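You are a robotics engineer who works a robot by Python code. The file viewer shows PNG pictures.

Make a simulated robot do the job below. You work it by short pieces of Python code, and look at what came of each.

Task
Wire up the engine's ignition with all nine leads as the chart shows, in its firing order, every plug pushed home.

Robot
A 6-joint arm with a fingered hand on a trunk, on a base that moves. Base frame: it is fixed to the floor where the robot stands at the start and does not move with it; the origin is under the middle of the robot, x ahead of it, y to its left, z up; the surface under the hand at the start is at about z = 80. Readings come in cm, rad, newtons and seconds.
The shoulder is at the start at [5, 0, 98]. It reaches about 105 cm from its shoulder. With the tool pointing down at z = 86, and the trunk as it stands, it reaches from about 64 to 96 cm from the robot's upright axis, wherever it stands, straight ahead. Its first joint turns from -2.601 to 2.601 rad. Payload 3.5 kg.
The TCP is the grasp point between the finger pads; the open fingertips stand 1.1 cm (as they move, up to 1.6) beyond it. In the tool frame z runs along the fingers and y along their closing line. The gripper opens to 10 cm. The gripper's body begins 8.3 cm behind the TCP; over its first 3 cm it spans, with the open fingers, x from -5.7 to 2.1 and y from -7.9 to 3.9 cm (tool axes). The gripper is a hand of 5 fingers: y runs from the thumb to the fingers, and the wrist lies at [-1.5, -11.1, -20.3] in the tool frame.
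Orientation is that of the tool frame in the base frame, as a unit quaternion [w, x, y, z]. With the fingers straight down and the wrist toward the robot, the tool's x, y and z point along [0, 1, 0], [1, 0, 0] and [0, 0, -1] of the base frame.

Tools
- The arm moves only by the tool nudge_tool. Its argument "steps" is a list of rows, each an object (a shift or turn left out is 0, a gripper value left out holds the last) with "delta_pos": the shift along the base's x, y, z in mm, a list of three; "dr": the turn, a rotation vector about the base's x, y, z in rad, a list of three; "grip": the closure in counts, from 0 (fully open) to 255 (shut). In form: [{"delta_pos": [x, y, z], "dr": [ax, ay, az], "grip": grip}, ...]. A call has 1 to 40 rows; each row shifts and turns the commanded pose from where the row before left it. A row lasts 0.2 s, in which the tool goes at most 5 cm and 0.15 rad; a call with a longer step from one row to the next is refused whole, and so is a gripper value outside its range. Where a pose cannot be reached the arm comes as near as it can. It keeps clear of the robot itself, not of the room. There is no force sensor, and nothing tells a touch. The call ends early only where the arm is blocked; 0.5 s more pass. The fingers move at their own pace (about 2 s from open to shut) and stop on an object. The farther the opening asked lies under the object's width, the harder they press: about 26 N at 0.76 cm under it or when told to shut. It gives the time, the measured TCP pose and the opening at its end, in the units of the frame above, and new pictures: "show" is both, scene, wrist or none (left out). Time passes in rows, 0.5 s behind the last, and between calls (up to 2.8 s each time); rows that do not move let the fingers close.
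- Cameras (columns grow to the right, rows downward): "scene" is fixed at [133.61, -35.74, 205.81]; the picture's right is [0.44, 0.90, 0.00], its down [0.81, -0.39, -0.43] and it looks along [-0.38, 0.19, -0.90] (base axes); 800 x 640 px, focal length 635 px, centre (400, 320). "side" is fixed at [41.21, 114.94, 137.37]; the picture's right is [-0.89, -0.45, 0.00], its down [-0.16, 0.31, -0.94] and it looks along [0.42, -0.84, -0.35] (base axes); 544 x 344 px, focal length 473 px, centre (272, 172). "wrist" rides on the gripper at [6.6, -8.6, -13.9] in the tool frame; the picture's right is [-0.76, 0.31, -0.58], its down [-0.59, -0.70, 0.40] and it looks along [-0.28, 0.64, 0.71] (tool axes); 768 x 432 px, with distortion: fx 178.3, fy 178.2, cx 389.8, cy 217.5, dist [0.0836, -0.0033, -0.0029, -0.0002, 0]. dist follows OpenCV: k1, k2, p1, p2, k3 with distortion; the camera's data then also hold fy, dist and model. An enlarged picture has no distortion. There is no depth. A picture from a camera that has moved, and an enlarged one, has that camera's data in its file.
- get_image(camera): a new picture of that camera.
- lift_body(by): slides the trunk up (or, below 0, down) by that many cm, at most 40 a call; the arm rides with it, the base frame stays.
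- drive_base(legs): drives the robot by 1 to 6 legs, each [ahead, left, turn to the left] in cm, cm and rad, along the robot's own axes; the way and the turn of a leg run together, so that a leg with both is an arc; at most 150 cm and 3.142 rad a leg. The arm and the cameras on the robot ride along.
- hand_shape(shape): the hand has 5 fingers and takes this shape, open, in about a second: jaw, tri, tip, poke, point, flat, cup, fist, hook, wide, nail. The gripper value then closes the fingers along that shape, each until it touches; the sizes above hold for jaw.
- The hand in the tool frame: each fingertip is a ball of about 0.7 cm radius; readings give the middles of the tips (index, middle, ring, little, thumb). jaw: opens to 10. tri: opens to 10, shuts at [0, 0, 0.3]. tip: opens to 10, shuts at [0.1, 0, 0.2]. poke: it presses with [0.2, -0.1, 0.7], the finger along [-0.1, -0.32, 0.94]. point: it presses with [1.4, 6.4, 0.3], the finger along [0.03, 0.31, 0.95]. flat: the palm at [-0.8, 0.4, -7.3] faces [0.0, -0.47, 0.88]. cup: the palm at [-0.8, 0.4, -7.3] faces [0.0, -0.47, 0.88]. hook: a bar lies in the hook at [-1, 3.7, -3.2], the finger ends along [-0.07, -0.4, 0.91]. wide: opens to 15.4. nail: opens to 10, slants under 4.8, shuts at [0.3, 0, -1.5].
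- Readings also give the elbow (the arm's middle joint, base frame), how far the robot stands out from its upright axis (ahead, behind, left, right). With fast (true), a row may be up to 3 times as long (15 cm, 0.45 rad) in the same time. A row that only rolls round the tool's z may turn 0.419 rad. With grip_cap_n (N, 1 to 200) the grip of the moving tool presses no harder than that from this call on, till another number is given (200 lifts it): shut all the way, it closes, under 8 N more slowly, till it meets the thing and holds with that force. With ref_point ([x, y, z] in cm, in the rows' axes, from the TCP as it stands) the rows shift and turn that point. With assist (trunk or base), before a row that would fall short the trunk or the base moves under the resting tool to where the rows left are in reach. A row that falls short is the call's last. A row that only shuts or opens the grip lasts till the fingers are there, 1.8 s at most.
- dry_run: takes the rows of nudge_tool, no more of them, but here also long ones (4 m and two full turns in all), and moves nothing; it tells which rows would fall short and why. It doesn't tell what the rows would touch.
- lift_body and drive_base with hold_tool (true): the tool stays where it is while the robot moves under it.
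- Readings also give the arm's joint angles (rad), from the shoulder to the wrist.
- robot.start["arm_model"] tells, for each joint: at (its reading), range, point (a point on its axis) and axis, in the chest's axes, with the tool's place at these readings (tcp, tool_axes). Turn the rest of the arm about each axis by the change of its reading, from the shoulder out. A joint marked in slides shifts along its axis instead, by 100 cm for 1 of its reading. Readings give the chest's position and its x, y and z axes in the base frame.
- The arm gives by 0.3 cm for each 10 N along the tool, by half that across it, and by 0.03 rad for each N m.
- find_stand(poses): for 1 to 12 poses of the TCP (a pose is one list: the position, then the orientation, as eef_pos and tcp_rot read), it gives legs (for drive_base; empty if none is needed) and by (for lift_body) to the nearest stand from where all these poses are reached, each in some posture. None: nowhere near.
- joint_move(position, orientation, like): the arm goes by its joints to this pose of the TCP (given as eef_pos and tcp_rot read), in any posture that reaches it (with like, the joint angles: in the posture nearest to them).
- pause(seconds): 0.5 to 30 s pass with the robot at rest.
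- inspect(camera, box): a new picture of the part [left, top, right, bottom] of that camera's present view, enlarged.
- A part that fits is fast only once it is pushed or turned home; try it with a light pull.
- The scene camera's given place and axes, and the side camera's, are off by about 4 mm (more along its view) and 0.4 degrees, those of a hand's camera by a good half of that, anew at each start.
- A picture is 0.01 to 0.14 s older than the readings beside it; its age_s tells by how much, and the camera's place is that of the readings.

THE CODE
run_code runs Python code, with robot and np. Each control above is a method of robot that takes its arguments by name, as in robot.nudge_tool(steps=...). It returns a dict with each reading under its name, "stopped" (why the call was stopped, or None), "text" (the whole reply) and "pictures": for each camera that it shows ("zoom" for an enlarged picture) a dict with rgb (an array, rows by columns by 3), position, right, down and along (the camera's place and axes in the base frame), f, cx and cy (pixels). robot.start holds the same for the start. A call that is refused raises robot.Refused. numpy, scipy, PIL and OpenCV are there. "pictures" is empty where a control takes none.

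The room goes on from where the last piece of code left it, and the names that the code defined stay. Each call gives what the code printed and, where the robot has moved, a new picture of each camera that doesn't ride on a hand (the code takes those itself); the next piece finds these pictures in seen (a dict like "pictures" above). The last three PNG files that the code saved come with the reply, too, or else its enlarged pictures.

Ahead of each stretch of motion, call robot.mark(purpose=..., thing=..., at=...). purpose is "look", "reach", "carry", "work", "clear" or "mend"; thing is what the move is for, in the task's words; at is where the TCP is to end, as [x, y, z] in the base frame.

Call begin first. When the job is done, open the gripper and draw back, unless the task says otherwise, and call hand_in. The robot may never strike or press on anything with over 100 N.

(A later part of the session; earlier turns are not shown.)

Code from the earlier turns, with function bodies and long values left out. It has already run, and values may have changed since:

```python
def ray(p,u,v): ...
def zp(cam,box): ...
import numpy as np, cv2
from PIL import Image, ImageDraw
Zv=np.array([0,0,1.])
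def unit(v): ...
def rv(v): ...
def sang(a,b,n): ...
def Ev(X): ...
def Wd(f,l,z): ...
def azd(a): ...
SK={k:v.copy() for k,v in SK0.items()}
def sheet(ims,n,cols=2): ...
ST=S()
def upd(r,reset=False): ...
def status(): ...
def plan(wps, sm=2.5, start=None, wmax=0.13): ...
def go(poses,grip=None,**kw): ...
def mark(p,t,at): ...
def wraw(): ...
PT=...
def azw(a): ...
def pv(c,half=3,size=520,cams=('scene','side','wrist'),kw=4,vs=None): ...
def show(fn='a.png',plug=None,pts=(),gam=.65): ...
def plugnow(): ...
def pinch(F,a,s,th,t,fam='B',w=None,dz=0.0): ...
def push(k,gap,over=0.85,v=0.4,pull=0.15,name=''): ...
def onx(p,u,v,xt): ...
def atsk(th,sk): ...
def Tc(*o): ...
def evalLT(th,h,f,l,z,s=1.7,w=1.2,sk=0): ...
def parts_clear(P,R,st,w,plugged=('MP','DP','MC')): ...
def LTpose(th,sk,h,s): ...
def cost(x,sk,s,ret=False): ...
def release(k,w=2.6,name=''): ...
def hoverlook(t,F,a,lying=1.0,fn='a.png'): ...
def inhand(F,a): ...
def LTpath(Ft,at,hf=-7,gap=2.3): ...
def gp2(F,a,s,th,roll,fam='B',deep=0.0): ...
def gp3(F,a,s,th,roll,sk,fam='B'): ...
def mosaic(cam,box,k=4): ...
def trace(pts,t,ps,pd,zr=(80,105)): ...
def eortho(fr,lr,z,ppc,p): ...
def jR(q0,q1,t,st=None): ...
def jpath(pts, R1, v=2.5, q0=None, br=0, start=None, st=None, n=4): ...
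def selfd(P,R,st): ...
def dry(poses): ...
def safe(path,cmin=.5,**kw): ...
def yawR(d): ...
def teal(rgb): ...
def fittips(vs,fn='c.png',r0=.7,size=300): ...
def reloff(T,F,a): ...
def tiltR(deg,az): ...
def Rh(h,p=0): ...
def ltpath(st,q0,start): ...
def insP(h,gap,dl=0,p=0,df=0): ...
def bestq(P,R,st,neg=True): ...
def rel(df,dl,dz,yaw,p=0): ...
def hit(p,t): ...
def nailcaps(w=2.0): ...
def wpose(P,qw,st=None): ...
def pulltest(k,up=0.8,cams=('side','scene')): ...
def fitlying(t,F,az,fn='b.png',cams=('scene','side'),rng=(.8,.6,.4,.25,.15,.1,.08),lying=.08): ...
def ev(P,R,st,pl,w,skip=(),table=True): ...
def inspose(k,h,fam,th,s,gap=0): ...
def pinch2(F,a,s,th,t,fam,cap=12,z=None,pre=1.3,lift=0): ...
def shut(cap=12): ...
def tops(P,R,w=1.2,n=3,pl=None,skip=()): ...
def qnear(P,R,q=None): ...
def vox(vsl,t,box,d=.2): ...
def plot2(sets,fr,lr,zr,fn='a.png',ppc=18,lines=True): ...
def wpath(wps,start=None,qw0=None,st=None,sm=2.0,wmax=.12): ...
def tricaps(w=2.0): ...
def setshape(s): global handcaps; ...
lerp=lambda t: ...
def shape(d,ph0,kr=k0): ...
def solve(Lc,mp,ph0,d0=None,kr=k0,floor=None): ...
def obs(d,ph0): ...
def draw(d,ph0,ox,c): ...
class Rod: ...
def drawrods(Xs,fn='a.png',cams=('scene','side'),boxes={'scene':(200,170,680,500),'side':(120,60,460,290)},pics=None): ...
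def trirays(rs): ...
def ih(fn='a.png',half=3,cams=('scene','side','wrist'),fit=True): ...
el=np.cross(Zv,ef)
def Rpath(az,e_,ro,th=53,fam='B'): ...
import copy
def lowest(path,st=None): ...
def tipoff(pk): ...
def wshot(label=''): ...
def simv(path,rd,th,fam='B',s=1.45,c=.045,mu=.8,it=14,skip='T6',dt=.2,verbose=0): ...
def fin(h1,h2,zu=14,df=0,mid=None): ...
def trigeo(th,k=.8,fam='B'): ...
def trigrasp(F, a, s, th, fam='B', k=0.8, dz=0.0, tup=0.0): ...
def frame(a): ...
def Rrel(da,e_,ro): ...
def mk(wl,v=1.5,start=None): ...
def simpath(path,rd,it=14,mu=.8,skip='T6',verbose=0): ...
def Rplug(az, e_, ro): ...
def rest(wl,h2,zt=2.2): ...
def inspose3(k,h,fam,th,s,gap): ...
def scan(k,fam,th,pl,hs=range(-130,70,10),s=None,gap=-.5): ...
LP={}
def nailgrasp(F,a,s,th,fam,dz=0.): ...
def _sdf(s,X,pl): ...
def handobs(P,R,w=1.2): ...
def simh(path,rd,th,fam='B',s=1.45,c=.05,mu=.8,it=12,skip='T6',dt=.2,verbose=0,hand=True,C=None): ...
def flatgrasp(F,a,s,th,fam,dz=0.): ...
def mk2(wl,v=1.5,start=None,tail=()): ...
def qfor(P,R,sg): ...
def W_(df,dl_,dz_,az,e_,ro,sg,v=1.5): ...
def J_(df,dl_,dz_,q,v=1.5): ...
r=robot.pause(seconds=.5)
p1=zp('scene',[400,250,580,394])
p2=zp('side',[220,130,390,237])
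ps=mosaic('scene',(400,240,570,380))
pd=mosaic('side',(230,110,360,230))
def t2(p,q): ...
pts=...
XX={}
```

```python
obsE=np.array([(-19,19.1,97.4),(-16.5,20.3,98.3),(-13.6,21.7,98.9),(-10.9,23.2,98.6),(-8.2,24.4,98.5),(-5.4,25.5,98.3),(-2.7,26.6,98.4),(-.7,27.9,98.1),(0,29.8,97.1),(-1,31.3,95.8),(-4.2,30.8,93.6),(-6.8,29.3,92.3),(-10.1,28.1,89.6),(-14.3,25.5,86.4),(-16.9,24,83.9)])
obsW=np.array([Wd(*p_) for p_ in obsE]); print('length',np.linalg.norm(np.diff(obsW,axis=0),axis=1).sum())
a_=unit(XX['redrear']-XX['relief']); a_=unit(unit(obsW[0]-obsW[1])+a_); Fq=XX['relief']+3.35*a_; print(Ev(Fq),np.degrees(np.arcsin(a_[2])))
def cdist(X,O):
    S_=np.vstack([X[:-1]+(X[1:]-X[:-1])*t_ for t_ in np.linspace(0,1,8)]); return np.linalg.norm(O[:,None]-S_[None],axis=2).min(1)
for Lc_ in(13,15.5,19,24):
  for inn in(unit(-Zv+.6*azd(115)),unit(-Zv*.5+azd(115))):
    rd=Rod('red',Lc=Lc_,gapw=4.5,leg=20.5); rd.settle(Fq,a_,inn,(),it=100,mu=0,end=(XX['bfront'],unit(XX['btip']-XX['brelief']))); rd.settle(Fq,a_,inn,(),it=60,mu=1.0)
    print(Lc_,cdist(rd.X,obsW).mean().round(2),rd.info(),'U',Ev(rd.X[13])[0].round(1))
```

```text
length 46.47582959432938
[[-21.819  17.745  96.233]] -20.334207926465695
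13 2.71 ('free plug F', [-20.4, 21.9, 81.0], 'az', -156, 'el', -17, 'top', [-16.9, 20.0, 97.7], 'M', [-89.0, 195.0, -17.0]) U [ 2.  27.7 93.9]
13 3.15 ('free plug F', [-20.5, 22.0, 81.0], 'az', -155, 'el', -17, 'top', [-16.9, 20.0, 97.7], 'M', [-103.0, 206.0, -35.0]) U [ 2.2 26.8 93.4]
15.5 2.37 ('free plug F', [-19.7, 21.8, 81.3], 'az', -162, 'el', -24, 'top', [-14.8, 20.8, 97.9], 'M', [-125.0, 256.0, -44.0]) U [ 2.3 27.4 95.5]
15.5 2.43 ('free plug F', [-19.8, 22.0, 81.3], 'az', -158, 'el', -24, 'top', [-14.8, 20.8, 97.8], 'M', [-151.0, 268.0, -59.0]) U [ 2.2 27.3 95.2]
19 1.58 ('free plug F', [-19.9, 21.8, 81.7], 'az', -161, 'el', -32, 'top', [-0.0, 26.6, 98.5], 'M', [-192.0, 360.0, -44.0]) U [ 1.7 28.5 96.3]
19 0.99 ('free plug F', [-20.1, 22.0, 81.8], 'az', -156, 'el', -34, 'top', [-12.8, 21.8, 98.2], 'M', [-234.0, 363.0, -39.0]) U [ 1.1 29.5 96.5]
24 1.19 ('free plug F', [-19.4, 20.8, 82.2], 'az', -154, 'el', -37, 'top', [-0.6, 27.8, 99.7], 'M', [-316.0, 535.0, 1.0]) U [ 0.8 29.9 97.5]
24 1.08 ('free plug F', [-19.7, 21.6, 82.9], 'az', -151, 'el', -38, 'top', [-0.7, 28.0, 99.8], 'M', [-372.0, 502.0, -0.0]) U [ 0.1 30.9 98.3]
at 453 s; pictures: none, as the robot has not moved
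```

```python
def mkrod(first='red',Lc=20.): return Rod(first,Lc=Lc,gapw=4.5,leg=20.0)
for Lc_ in(18,20,23):
    rd=mkrod(Lc=Lc_); Fq=Wd(-25,22,92.5); rd.settle(Fq,-Zv,el,(),it=250,mu=0); print(Lc_,rd.info()); o=[]
    for tl in(3,6,10,15):
        a_=rv(el*np.radians(tl))@-Zv; rd.settle(Fq,a_,el,(),it=80,mu=.8); o.append(round(rd.M@el))
    print('   tilt',o)
def final(T,C,inn_az,end_az,Lc=20.):
    rd=mkrod(Lc=Lc); rd.settle(SK[T],-Zv,azd(inn_az),(),T,it=30,mu=0)
    F0=rd.X[-2].copy(); a0=rd.Rs[-2][:,0].copy(); y0=rd.Rs[-2][:,1].copy()
    for t_ in np.linspace(0,1,8)[1:]:
        Fk=F0+(SK[C]-F0)*t_+Zv*14*np.sin(np.pi*t_); ak=unit(a0*(1-t_)-Zv*t_); yk=rv(Zv*sang(y0,azd(end_az),Zv)*t_)@y0
        rd.settle(Fk,ak,yk,(),T,it=0) if False else rd.settle(SK[T],-Zv,azd(inn_az),(),C,it=14,mu=0,end=(Fk,ak,yk))
    rd.settle(SK[T],-Zv,azd(inn_az),(),C,it=60,mu=0,end=(SK[C],-Zv,azd(end_az))); return rd
for T_,C_ in(('T6','C6'),('T3','C3'),('T1','C1')):
    d_=azw(SK[C_]-SK[T_])+13.7
    for tw1,tw2 in((0,0),(-120,0),(-120,-60),(-120,-120)):
        rd=final(T_,C_,d_+tw1,d_+180+tw2); M2=rd.M2; print(T_,round(d_),tw1,tw2,'M2 along/across/axial',np.round([M2@azd(d_),M2@azd(d_+90),M2[2]]),'M1',round(np.linalg.norm(rd.M)),'top',Ev(rd.X[rd.X[:,2].argmax()])[0].round(1))
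```

```text
18 ('free plug F', [-24.8, 26.7, 86.3], 'az', -89, 'el', -70, 'top', [-25.0, 34.4, 112.1], 'M', [-440.0, -1.0, -0.0])
   tilt [135, 251, 367, 467]
20 ('free plug F', [-24.7, 25.3, 89.2], 'az', -86, 'el', -76, 'top', [-25.1, 30.5, 115.4], 'M', [-292.0, -3.0, -0.0])
   tilt [83, 157, 250, 348]
23 ('free plug F', [-25.0, 24.6, 90.4], 'az', -90, 'el', -79, 'top', [-25.0, 27.3, 116.7], 'M', [-209.0, -0.0, -0.0])
   tilt [55, 101, 174, 246]
T6 -59 0 0 M2 along/across/axial [  2. 798.   0.] M1 925 top [ -6.5 -11.1 113.5]
T6 -59 -120 0 M2 along/across/axial [  1. 782. 100.] M1 1051 top [ -2.2 -10.1 112.5]
T6 -59 -120 -60 M2 along/across/axial [-34. 840. -61.] M1 1076 top [ -4.4 -11.2 112.8]
T6 -59 -120 -120 M2 along/across/axial [ -58.  937. -209.] M1 1099 top [ -6.2 -11.4 112.6]
T3 4 0 0 M2 along/across/axial [  1. 335.   0.] M1 479 top [ -6.6   3.9 116. ]
T3 4 -120 0 M2 along/across/axial [-69. 332. 192.] M1 675 top [ -5.3   6.  115.5]
T3 4 -120 -60 M2 along/across/axial [-121.  402.   31.] M1 684 top [ -5.5   4.5 115.4]
T3 4 -120 -120 M2 along/across/axial [-149.  514. -113.] M1 709 top [ -6.    4.  115.2]
T1 47 0 0 M2 along/across/axial [   3. 1037.    0.] M1 1172 top [-10.4  11.  111.7]
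T1 47 -120 0 M2 along/across/axial [  39. 1018.   43.] M1 1268 top [-13.1  15.3 110.3]
T1 47 -120 -60 M2 along/across/axial [  19. 1070. -108.] M1 1300 top [-11.2  13.3 110.9]
T1 47 -120 -120 M2 along/across/axial [   9. 1155. -248.] M1 1325 top [-10.3  11.3 110.8]
at 453 s; pictures: none, as the robot has not moved
```

```python
a_=unit(XX['redrear']-XX['relief']); a_=unit(unit(obsW[0]-obsW[1])+a_); Fq=XX['relief']+3.35*a_; inn=unit(-Zv*.5+azd(115))
rdn=mkrod(); rdn.settle(Fq,a_,inn,(),it=100,mu=0,end=(XX['bfront'],unit(XX['btip']-XX['brelief']))); rdn.settle(Fq,a_,inn,(),it=40,mu=1.0)
ST.at=ST.Rc.T@a_; ST.Ft=ST.Rc.T@(Fq-ST.Pc); ST.inn=ST.Rc.T@inn; ST.u=np.array([0,1.,0]); print(ST.at)
def RY(yw,pt): return rv(azd(yw+90)*np.radians(pt))@rv(Zv*np.radians(yw))@ST.Rc
path=plan([(Wd(-24,21,96),RY(32,8),1.5),(Wd(-26,22,91),RY(45,28),1.5),(Wd(-27.5,22,85.5),RY(45,42),1.5)],sm=1.5)
print(safe(path,.5,w=1,table=True),lowest(path))
rd=copy.deepcopy(rdn); Xs,My=simpath(path,rd,mu=1.0,verbose=2); print([Ev(X[13])[0].round(0).tolist() for X in Xs[::2]]); drawrods(Xs[::4]+Xs[-1:])
```

```text
[-0.462  0.365 -0.809]
rows 14 clear (4.24, 'table', 'mid', 13) qmargin (np.float64(-0.106), 7, array([ 0.09,  1.09,  0.  , -0.02,  0.54,  0.16,  0.71])) jump 0.97 qend [ 0.06  1.09  0.   -0.01  2.32  0.19 -1.29]
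   self 4.73
False (np.float64(5.3), 'lit')
0 [-22.4  18.4  96.9] el -20 Mu -390 Max 79 M 467 free plug F [-20.2, 22.1, 81.9] az -152 el -36 top [-1.3, 28.2, 98.3]
2 [-23.1  19.6  96.5] el -17 Mu -316 Max 72 M 382 free plug F [-20.8, 22.7, 81.8] az -133 el -35 top [-4.8, 34.0, 98.2]
4 [-23.9  20.8  96. ] el -13 Mu -294 Max 72 M 361 free plug F [-21.7, 23.0, 81.7] az -113 el -32 top [-9.7, 39.3, 96.7]
6 [-24.8  21.4  93.9] el -5 Mu -336 Max 82 M 409 free plug F [-23.6, 20.6, 80.9] az -103 el -16 top [-22.7, 24.1, 93.4]
8 [-25.9  21.9  91.3] el 4 Mu -309 Max 81 M 375 free plug F [-24.4, 19.2, 80.6] az -94 el -3 top [-25.5, 21.6, 90.4]
10 [-26.7  22.   88.6] el 11 Mu -161 Max 30 M 218 free plug F [-24.5, 19.0, 80.6] az -94 el 2 top [-26.3, 21.6, 87.7]
12 [-27.4  22.   86. ] el 17 Mu 30 Max -39 M 204 free plug F [-24.6, 19.1, 80.6] az -95 el 2 top [-27.1, 21.5, 85.1]
13 [-27.5  22.   85.5] el 18 Mu 74 Max -44 M 224 free plug F [-24.6, 19.1, 80.6] az -95 el 2 top [-27.3, 21.5, 84.6]
[[-0.0, 31.0, 97.0], [-5.0, 37.0, 97.0], [-10.0, 42.0, 95.0], [-15.0, 44.0, 89.0], [-19.0, 45.0, 83.0], [-19.0, 44.0, 80.0], [-19.0, 44.0, 80.0]]
at 453 s; pictures: a.png
```

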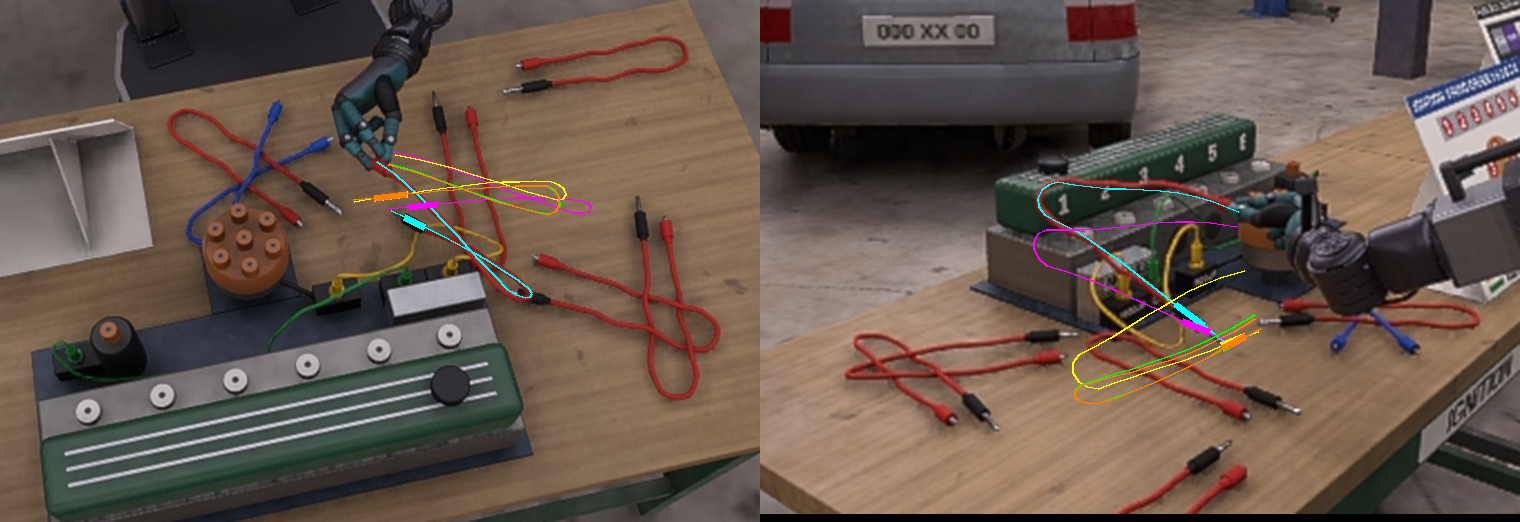

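```python
for wps in ([(Wd(-23,22,96),(.95,.5,.55),1.5),(Wd(-24,23,92),(.2,0,1.0),1.5),(Wd(-26.5,23.5,87),(-.4,-.35,1.3),1.5),(Wd(-28.5,23.5,84),(-.5,-.6,1.3),1.2)],):
    path=wpath(wps); print(safe(path,.5,w=1,table=True),lowest(path))
    rd=copy.deepcopy(rdn); Xs,My=simpath(path,rd,mu=1.0,verbose=2); print([Ev(X[13])[0].round(0).tolist() for X in Xs[::2]])
```

```text
rows 18 clear (2.89, 'table', 'mid', 17) qmargin (np.float64(-0.034), 7, array([ 0.07,  1.1 ,  0.  , -0.01,  0.53,  0.22,  0.8 ])) jump 0.17 qend [-0.02  1.2   0.    0.02 -0.5  -0.6   1.3 ]
   self 4.71
False (np.float64(6.3), 'lit')
0 [-22.3  18.5  96.9] el -20 Mu -399 Max 80 M 479 free plug F [-20.2, 22.1, 81.9] az -153 el -36 top [-1.1, 28.0, 98.2]
2 [-22.6  19.9  96.6] el -18 Mu -359 Max 77 M 435 free plug F [-20.6, 22.7, 81.8] az -136 el -34 top [-3.6, 33.5, 97.6]
4 [-22.9  21.5  96.1] el -14 Mu -346 Max 79 M 420 free plug F [-21.1, 23.1, 81.6] az -120 el -30 top [-17.3, 26.9, 96.5]
6 [-23.3  22.3  94.7] el -9 Mu -315 Max 77 M 383 free plug F [-22.0, 22.9, 81.3] az -107 el -22 top [-19.9, 26.8, 94.5]
8 [-23.8  22.8  92.8] el -2 Mu -348 Max 89 M 420 free plug F [-23.3, 21.2, 80.6] az -100 el -10 top [-22.0, 25.6, 92.0]
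10 [-24.7  23.1  90.6] el 8 Mu -284 Max 84 M 351 free plug F [-23.8, 20.2, 80.6] az -93 el 2 top [-24.4, 22.8, 89.7]
12 [-26.   23.4  88.1] el 20 Mu -2 Max -19 M 279 free plug F [-23.8, 20.2, 80.6] az -94 el 2 top [-25.7, 22.9, 87.2]
14 [-27.2  23.5  85.9] el 30 Mu 363 Max -38 M 519 free plug F [-23.8, 20.2, 80.6] az -93 el 2 top [-27.1, 22.9, 85.1]
16 [-28.3  23.5  84.2] el 36 Mu 981 Max -14 M 1138 free plug F [-23.9, 20.0, 80.6] az -90 el 2 top [-28.3, 22.8, 83.5]
17 [-28.5  23.5  84. ] el 37 Mu 1139 Max -11 M 1301 free plug F [-24.0, 20.0, 80.6] az -90 el 2 top [-28.4, 22.8, 83.2]
[[-0.0, 31.0, 97.0], [-3.0, 36.0, 96.0], [-8.0, 42.0, 94.0], [-12.0, 45.0, 92.0], [-16.0, 46.0, 86.0], [-19.0, 46.0, 81.0], [-19.0, 46.0, 80.0], [-19.0, 45.0, 80.0], [-19.0, 45.0, 80.0]]
at 453 s; pictures: none, as the robot has not moved
```

```python
import inspect as _insp
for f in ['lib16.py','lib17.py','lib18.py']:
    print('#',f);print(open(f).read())
print(PT); print({k:np.round(Ev(v)[0],2).tolist() for k,v in SK.items()}); print(LP)
print(vars(ST).keys())
```

```text
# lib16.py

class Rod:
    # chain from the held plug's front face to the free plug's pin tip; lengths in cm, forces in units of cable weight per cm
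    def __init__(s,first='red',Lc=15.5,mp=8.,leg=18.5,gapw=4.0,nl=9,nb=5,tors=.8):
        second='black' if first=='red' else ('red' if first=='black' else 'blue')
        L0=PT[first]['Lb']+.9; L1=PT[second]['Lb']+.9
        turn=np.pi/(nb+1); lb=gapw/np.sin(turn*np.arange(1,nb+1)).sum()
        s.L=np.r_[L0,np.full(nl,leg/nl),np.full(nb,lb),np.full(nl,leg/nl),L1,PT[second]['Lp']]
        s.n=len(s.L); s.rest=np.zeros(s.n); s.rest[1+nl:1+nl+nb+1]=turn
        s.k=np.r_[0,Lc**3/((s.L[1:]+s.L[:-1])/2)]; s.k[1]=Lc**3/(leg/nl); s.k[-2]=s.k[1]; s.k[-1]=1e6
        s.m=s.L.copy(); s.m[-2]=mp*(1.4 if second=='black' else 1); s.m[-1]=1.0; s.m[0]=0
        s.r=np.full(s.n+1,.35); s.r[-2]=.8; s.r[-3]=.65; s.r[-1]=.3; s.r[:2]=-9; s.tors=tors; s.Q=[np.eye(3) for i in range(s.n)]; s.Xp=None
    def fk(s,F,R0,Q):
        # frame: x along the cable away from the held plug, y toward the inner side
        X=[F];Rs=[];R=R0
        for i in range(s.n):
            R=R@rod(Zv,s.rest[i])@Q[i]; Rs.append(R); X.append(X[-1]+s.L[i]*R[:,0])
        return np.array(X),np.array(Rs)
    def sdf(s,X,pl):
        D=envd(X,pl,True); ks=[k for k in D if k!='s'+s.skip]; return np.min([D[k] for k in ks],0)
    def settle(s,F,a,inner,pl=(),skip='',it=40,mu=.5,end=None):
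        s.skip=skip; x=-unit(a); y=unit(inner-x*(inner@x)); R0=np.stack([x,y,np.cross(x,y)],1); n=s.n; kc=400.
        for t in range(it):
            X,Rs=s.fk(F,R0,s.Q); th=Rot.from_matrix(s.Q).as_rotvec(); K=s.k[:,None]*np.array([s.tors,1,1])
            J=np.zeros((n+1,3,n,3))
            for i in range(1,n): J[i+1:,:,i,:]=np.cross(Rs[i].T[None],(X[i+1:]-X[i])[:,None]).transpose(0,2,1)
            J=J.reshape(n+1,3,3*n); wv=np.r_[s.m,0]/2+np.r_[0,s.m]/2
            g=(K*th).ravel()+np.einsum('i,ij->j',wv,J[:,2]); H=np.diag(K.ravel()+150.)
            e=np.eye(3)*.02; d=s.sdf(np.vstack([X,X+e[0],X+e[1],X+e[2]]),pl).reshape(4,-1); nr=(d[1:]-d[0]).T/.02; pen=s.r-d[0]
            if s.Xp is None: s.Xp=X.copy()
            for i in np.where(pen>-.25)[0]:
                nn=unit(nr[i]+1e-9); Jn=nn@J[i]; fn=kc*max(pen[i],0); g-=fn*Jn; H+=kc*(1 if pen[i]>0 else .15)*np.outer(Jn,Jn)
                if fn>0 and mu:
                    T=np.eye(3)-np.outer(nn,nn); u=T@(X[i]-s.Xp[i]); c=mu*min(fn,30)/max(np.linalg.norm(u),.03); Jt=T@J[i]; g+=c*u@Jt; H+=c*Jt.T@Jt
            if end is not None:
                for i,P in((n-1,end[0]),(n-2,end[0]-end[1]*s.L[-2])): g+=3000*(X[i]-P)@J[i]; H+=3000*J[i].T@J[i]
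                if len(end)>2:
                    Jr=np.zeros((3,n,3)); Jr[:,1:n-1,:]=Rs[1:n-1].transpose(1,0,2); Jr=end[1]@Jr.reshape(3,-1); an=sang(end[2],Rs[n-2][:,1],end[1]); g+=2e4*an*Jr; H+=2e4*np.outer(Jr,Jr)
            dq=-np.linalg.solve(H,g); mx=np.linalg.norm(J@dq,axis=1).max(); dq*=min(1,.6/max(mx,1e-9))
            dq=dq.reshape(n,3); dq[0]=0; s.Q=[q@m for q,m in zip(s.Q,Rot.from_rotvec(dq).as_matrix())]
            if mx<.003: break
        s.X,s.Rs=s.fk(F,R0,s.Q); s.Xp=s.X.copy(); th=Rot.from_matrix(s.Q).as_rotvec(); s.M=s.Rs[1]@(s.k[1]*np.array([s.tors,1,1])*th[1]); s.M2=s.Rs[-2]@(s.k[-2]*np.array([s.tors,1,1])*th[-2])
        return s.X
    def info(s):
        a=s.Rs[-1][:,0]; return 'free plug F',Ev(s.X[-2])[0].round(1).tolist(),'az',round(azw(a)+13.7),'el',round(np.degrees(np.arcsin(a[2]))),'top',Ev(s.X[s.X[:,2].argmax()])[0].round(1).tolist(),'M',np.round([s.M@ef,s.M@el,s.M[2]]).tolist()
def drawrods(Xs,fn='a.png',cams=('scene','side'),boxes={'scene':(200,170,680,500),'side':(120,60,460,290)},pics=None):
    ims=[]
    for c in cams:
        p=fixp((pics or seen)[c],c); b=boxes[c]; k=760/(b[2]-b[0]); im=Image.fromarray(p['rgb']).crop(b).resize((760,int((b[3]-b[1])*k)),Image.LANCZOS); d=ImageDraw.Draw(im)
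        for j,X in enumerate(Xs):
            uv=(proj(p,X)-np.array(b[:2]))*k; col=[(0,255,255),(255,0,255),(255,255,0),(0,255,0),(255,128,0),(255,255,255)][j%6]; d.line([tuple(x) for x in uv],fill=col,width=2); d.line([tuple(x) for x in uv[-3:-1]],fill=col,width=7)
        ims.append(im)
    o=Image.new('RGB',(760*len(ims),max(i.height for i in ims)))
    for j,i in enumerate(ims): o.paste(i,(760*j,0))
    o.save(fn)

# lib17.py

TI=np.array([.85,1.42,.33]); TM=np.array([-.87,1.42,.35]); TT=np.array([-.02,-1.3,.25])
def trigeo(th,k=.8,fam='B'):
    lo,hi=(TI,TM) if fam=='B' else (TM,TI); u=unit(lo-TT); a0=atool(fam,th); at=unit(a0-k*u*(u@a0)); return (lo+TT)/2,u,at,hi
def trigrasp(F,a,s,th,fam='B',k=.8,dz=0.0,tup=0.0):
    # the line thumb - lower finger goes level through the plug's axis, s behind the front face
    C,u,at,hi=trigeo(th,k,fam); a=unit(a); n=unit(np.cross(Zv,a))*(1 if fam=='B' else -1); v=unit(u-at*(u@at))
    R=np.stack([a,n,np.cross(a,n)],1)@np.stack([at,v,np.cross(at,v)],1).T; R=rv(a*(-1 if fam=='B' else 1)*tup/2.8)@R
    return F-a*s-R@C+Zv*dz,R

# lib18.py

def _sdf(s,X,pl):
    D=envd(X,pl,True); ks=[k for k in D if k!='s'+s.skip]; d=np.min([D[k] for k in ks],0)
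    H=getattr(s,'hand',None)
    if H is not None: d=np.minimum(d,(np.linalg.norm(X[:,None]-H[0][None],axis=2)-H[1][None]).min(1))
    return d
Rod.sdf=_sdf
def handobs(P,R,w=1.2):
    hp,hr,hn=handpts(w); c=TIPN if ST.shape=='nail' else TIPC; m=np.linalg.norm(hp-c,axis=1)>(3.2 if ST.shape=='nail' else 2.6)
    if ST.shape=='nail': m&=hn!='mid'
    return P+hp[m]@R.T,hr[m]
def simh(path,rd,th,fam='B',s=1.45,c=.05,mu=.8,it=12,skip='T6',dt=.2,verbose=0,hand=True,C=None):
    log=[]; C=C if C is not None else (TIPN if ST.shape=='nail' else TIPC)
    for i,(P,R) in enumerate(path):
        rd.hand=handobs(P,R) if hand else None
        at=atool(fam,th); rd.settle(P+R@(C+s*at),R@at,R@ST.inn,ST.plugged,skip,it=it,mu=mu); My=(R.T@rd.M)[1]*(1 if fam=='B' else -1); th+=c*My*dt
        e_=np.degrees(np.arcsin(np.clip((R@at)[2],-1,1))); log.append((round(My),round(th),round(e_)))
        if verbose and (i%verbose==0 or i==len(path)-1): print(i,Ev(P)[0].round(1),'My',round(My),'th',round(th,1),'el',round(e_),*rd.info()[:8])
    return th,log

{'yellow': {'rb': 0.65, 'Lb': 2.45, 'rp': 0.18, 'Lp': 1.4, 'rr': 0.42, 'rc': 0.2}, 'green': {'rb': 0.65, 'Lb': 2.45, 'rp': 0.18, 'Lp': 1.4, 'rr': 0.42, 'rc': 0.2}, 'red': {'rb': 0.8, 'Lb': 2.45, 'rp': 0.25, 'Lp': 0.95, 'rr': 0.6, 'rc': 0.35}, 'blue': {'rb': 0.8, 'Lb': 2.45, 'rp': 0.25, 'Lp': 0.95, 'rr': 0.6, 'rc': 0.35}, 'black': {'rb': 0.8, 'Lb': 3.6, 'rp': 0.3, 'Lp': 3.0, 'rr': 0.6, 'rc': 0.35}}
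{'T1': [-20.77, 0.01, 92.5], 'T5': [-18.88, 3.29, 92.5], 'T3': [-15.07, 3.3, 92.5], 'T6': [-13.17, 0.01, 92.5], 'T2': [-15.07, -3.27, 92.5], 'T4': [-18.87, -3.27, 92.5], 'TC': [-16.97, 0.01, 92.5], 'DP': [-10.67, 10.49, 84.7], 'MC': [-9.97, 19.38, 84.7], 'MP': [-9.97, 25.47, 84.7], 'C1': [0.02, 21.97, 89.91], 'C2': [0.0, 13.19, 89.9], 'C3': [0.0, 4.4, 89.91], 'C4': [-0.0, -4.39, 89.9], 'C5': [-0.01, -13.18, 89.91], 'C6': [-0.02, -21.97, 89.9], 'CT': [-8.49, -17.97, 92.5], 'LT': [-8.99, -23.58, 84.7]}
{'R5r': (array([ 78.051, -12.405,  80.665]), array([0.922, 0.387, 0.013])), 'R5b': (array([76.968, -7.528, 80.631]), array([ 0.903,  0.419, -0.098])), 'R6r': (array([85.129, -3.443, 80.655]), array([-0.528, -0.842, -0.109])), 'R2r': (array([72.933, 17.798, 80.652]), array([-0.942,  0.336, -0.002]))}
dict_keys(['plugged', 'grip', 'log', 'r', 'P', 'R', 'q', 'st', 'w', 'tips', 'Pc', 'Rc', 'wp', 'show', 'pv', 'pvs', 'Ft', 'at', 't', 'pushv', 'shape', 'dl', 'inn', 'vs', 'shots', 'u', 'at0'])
at 453 s; pictures: none, as the robot has not moved
```

```python
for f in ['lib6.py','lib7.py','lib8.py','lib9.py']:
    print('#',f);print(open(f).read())
import types
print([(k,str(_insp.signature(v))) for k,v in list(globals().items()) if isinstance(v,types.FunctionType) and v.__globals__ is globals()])
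for c in ('scene','side'):
    r=robot.get_image(camera=c); Image.fromarray(r['pictures'][c]['rgb']).resize((1200,int(1200*r['pictures'][c]['rgb'].shape[0]/r['pictures'][c]['rgb'].shape[1])),Image.LANCZOS).save(c+'.png')
```

```text
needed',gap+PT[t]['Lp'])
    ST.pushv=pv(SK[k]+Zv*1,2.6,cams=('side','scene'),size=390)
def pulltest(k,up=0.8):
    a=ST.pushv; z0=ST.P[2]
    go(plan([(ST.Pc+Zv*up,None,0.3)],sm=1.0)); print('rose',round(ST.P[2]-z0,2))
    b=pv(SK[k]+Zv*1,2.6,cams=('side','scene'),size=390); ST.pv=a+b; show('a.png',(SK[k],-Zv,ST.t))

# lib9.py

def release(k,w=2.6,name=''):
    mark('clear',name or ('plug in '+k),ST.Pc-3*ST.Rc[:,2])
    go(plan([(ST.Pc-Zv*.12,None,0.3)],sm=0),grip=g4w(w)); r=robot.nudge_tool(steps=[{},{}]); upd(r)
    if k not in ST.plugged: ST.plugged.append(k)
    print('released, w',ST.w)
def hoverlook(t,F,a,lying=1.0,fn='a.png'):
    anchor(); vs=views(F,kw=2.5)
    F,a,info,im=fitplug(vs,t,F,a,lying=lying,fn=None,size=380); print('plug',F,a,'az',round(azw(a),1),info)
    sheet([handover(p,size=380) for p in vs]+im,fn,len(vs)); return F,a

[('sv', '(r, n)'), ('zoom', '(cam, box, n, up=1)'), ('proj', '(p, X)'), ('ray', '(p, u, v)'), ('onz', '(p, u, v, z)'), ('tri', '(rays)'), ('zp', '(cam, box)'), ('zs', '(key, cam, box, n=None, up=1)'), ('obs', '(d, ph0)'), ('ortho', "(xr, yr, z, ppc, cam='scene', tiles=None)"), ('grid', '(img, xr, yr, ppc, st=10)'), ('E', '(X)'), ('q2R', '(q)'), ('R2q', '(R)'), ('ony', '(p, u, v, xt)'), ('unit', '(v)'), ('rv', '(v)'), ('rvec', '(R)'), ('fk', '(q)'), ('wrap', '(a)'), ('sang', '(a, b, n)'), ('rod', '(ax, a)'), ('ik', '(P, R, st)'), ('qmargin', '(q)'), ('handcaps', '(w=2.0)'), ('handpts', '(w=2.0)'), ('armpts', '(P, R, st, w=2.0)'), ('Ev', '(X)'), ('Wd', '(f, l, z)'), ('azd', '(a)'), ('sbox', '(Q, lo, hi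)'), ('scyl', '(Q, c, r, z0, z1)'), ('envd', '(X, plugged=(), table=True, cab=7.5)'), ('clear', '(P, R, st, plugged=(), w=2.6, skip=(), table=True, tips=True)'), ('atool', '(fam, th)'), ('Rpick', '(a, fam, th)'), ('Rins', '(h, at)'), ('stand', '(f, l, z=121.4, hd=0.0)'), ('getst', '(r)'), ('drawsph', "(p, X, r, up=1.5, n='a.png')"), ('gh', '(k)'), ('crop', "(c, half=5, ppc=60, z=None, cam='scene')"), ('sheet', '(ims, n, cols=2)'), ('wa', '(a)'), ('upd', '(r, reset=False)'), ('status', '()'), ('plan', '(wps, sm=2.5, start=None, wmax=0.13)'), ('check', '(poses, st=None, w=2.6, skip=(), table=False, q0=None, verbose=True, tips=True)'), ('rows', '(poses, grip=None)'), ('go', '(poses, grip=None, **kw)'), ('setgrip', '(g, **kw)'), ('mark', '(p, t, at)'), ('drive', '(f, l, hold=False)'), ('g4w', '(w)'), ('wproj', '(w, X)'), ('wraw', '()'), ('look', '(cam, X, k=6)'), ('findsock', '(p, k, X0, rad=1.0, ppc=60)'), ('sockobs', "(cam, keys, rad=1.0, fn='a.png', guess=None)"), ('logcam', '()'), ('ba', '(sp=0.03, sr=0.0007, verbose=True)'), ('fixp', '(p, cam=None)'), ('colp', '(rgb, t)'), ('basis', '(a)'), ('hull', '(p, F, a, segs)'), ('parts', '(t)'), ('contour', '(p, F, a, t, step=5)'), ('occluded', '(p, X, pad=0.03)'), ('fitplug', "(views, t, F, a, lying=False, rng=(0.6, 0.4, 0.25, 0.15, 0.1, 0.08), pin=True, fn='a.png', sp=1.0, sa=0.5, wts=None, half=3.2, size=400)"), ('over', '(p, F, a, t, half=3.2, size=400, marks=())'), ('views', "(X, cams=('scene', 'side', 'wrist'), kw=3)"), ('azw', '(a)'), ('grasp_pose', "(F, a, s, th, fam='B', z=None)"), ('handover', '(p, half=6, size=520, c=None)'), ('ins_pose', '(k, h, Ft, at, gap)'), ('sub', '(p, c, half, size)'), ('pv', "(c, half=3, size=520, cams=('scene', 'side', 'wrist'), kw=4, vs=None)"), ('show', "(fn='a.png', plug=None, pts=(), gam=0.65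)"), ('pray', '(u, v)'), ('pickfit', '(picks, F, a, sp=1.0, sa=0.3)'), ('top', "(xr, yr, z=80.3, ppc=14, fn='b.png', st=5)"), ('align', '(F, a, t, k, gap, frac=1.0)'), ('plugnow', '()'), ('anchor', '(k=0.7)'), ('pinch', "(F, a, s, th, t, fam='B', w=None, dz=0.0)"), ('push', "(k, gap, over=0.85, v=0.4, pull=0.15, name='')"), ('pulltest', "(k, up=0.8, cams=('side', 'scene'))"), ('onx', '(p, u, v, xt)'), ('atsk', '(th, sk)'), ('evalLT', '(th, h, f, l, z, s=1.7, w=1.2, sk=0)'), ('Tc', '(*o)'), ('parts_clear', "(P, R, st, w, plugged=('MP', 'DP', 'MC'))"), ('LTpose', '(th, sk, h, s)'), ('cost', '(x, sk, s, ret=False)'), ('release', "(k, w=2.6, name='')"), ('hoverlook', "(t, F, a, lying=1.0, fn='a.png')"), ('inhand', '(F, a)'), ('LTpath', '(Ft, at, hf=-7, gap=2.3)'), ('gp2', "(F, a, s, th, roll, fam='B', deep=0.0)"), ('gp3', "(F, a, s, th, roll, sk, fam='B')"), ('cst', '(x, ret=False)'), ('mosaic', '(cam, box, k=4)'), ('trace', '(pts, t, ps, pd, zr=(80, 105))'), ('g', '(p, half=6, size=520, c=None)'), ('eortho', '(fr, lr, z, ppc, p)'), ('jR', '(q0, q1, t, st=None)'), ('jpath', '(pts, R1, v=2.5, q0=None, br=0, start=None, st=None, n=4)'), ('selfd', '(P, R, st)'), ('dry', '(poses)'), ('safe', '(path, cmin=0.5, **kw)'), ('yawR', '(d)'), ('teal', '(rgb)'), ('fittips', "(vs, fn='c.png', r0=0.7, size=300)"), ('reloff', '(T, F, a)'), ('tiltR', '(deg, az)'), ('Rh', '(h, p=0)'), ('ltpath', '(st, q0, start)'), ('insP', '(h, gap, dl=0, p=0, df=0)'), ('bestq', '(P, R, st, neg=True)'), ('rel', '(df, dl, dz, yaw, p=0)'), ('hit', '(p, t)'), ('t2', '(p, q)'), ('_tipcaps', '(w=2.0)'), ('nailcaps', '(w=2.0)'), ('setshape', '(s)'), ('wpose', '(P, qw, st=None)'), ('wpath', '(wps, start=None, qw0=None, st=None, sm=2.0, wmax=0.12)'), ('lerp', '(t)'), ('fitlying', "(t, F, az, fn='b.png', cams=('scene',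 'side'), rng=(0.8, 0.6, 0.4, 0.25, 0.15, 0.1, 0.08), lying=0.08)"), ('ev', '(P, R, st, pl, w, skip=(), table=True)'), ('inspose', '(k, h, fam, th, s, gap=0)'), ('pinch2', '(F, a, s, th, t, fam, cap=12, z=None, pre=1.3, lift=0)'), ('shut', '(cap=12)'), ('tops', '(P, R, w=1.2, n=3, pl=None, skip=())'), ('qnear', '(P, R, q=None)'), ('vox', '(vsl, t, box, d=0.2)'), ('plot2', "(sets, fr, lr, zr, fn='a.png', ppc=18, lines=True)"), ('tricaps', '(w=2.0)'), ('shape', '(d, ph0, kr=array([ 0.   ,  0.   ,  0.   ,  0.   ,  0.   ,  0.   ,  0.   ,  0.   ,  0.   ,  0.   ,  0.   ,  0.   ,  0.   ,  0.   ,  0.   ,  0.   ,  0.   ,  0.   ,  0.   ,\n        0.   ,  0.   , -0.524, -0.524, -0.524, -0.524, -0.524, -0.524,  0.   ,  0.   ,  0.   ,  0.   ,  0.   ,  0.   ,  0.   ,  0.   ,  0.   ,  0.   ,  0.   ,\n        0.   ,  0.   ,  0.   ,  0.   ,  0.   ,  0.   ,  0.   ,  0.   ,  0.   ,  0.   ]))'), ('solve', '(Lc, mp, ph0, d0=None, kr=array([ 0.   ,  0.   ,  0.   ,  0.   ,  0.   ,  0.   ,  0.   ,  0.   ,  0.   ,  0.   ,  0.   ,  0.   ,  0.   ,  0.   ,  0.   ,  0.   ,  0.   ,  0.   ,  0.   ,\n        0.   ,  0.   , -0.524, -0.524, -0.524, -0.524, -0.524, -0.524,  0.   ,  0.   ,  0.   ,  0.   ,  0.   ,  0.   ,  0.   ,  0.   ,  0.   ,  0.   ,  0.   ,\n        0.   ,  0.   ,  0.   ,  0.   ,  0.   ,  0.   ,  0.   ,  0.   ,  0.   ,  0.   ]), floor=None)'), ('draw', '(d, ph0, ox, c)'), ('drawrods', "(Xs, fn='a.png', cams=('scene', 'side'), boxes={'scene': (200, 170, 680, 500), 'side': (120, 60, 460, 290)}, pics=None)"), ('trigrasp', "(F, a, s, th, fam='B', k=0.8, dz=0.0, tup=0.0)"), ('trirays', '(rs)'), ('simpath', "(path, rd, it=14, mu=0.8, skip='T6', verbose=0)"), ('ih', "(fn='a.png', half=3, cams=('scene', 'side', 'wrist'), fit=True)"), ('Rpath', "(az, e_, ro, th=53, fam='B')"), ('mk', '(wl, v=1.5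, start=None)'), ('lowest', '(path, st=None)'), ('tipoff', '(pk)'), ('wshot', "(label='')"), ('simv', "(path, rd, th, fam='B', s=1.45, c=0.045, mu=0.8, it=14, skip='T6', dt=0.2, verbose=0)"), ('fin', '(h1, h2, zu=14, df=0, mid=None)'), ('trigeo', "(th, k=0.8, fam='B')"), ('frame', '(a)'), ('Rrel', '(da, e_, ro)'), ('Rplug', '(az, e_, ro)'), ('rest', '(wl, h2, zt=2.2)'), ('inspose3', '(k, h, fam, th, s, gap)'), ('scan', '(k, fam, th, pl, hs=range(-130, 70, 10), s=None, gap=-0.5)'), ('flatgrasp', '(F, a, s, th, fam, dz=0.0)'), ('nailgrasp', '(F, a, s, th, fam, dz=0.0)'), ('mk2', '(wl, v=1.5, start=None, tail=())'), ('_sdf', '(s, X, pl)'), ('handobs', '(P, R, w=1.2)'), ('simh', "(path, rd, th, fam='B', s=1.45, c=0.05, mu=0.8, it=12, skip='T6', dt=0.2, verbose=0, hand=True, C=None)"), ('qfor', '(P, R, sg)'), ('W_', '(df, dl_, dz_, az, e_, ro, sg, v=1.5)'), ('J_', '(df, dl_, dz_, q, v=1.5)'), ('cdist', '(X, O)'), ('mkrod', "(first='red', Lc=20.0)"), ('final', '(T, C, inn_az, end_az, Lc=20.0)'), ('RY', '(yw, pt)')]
at 453 s; pictures: scene.png, side.png
```

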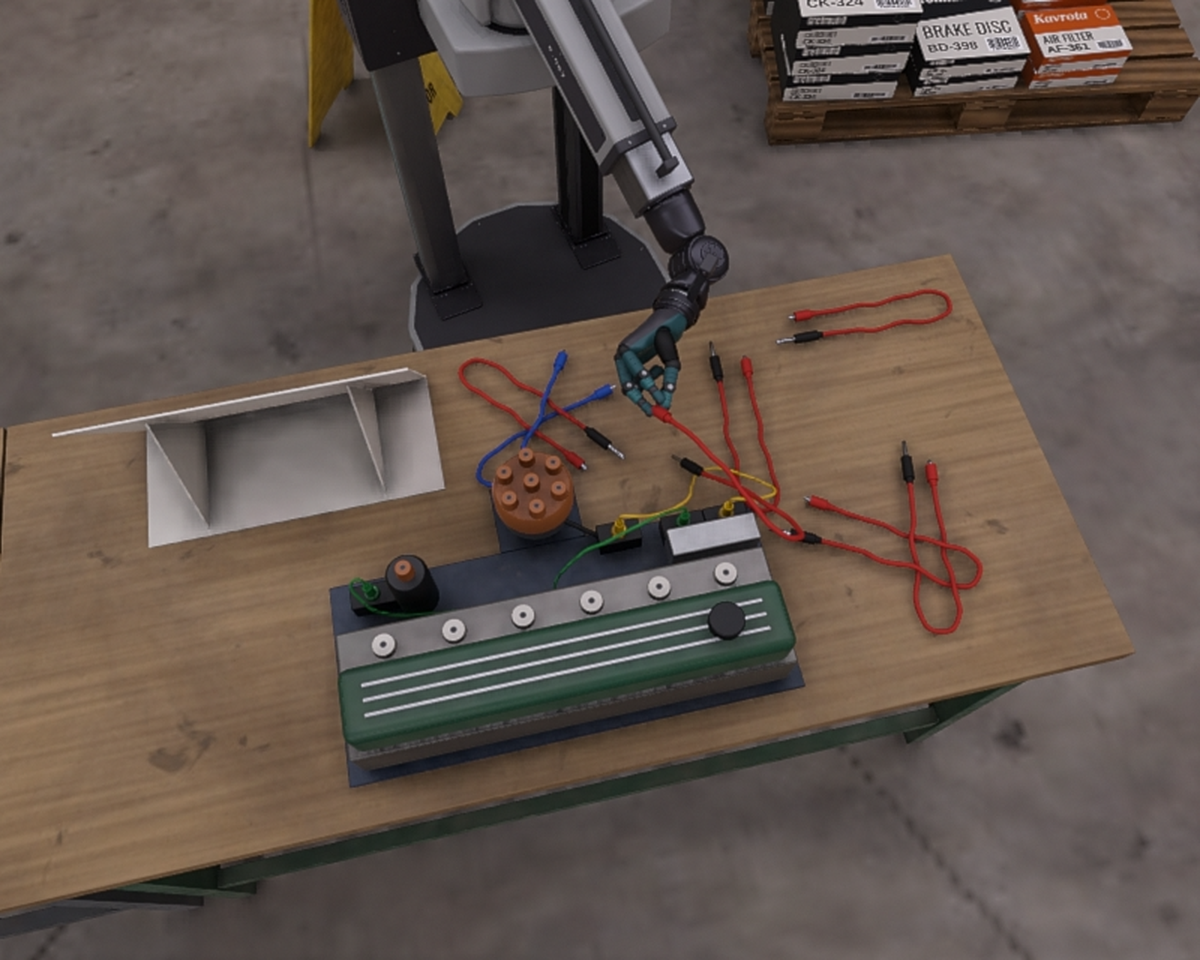

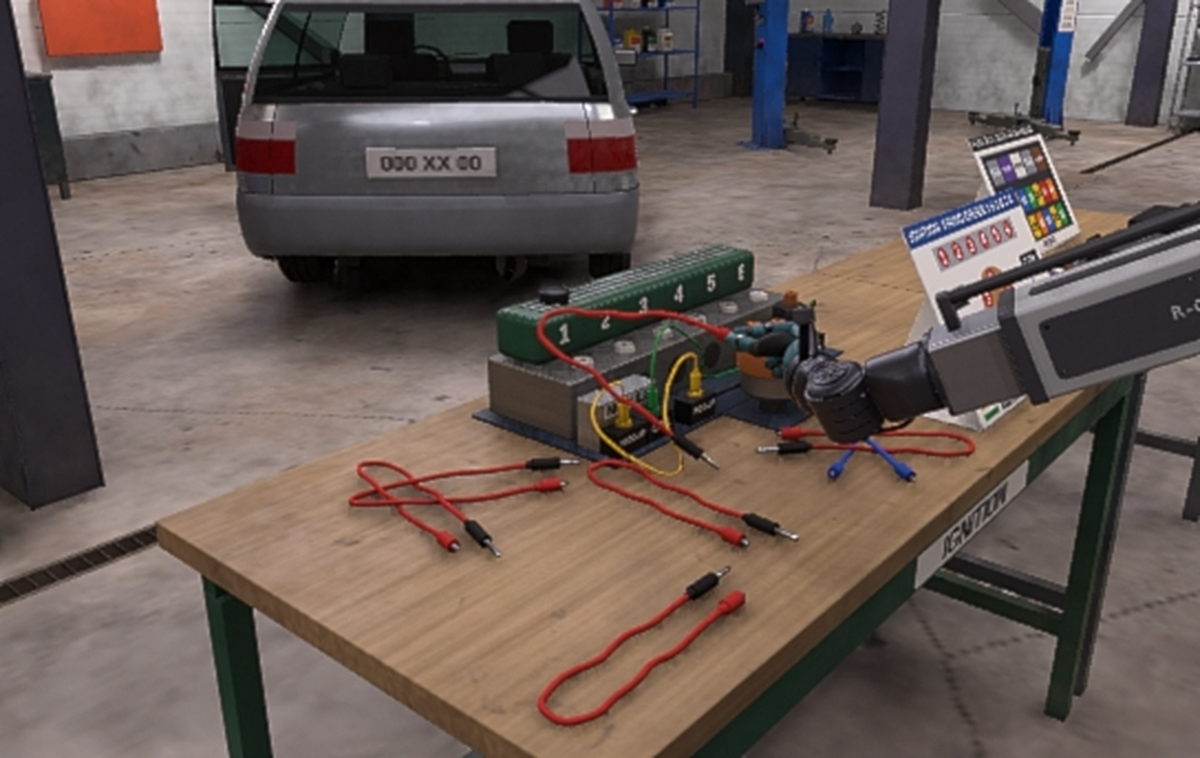

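```python
import copy
status(); print(ST.at,ST.Ft,ST.inn,ST.shape, rdn.info())
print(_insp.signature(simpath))
path=wpath([(Wd(-22.3,22,96),(.95,.5,.55),1.5),(Wd(-22.7,23,92),(.2,0,1.0),1.5),(Wd(-25.2,23.5,88),(-.2,-.2,1.2),1.5),(Wd(-27.2,23.5,85.5),(-.3,-.25,1.25),1.2)])
print(safe(path,.3,w=1.2,table=True)); print(lowest(path))
rd=copy.deepcopy(rdn); Xs=[]
for i,(P,R) in enumerate(path):
    rd.hand=None; rd.settle(P+R@ST.Ft,R@ST.at,R@ST.inn,ST.plugged,'T6',it=14,mu=.8)
    a=R@ST.at
    if i%2==0 or i==len(path)-1: print(i,Ev(P+R@ST.Ft)[0].round(1),'az',round(azw(a)+13.7),'el',round(np.degrees(np.arcsin(a[2]))),*rd.info()); Xs.append(rd.X.copy())
drawrods(Xs[::2]+[Xs[-1]])
```

```text
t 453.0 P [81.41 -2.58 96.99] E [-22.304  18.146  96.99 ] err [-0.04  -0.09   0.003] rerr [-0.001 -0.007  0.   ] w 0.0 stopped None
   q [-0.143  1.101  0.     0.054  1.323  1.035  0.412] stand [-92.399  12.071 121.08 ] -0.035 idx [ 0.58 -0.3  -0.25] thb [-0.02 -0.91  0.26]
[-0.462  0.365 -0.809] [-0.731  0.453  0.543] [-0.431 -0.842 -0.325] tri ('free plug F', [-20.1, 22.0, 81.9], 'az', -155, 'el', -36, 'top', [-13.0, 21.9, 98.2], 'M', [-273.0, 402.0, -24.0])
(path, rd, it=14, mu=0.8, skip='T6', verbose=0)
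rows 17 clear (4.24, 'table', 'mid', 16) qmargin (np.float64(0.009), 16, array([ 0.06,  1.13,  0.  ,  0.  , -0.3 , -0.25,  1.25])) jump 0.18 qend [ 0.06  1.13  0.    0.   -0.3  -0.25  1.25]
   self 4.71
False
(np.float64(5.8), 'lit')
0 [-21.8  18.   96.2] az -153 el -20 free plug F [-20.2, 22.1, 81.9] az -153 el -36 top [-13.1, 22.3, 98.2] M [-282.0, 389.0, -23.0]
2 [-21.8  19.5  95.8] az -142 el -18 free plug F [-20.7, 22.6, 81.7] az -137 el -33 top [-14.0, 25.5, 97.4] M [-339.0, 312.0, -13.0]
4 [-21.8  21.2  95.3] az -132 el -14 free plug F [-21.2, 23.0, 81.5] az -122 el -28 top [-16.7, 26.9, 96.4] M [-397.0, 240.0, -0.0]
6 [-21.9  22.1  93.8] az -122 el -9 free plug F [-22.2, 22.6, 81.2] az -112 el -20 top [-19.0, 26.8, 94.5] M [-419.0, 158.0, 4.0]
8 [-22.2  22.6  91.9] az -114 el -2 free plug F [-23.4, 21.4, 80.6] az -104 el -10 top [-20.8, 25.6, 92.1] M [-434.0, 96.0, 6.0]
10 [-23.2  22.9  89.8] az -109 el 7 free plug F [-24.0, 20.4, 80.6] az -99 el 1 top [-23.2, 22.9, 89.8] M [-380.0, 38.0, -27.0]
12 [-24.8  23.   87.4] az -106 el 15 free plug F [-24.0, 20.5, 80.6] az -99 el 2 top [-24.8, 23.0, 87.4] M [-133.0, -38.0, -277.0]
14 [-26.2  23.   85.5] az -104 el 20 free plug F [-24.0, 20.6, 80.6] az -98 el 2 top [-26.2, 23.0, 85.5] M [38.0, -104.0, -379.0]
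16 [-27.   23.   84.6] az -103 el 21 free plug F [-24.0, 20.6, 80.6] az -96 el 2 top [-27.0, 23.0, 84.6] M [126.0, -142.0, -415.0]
at 453 s; pictures: a.png
```

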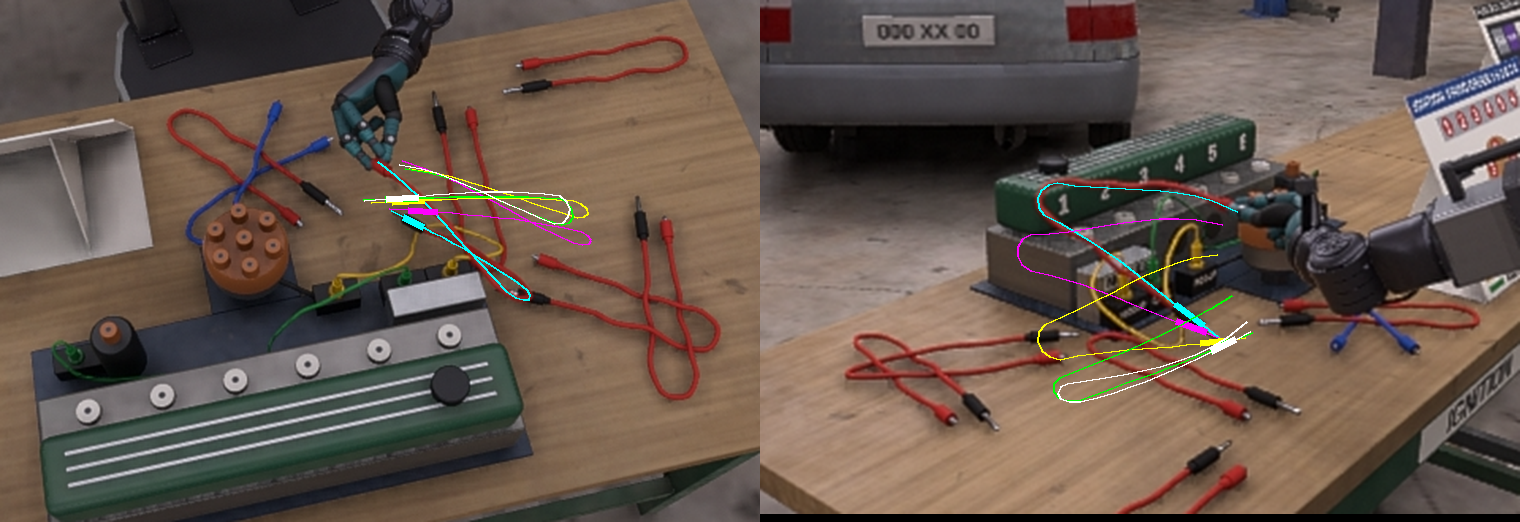

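```python
path=wpath([(Wd(-22.3,22,96),(.95,.5,.55),1.5),(Wd(-22.7,23,92),(.2,0,1.0),1.5),(Wd(-25.2,23.5,87),(-.05,-.12,1.15),1.5),(Wd(-27.0,23.5,83.6),(-.05,-.15,1.15),1.2)])
ok=safe(path,.3,w=1.2,table=True); print(ok,lowest(path))
rd=copy.deepcopy(rdn); Xs=[]
for i,(P,R) in enumerate(path):
    rd.hand=None; rd.settle(P+R@ST.Ft,R@ST.at,R@ST.inn,ST.plugged,'T6',it=14,mu=.8)
    a=R@ST.at
    if i>9 and (i%2==0 or i==len(path)-1): print(i,Ev(P+R@ST.Ft)[0].round(1),'az',round(azw(a)+13.7),'el',round(np.degrees(np.arcsin(a[2]))),*rd.info())
if ok:
    mark('mend','lay the slipping red lead back on the bench',path[-1][0]); go(path)
    F,a=plugnow(); pv(F,6,size=500); show('a.png')
```

```text
rows 18 clear (2.17, 'table', 'mid', 17) qmargin (np.float64(0.013), 7, array([0.07, 1.11, 0.  , 0.  , 0.52, 0.21, 0.81])) jump 0.17 qend [ 0.09  1.07  0.    0.01 -0.05 -0.15  1.15]
   self 4.72
True (np.float64(2.9), 'lit')
10 [-23.1  22.9  89.6] az -110 el 5 free plug F [-24.0, 20.4, 80.6] az -98 el 0 top [-23.1, 22.9, 89.6] M [-402.0, 59.0, 12.0]
12 [-24.5  23.1  87. ] az -108 el 9 free plug F [-24.0, 20.5, 80.6] az -100 el 2 top [-24.5, 23.1, 87.0] M [-210.0, 18.0, -212.0]
14 [-25.7  23.2  84.7] az -107 el 11 free plug F [-23.9, 20.9, 80.6] az -98 el 2 top [-25.7, 23.2, 84.7] M [-75.0, -15.0, -290.0]
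16 [-26.6  23.2  82.9] az -106 el 12 free plug F [-23.9, 21.0, 80.6] az -97 el 2 top [-26.6, 23.2, 82.9] M [45.0, -58.0, -333.0]
17 [-26.8  23.2  82.7] az -106 el 12 free plug F [-23.9, 21.0, 80.6] az -97 el 2 top [-26.8, 23.2, 82.7] M [66.0, -67.0, -339.0]
t 457.0 P [78.09  3.63 83.66] E [-26.985  23.406  83.66 ] err [-0.008 -0.095  0.06 ] rerr [-0.004 -0.004 -0.005] w 0.0 stopped None
   q [ 0.084  1.072  0.     0.01  -0.098 -0.148  1.199] stand [-92.404  12.05  121.08 ] -0.035 idx [ 0.64 -0.42 -0.2 ] thb [ 0.08 -1.    0.42]
at 457 s; pictures: scene, side, a.png
```

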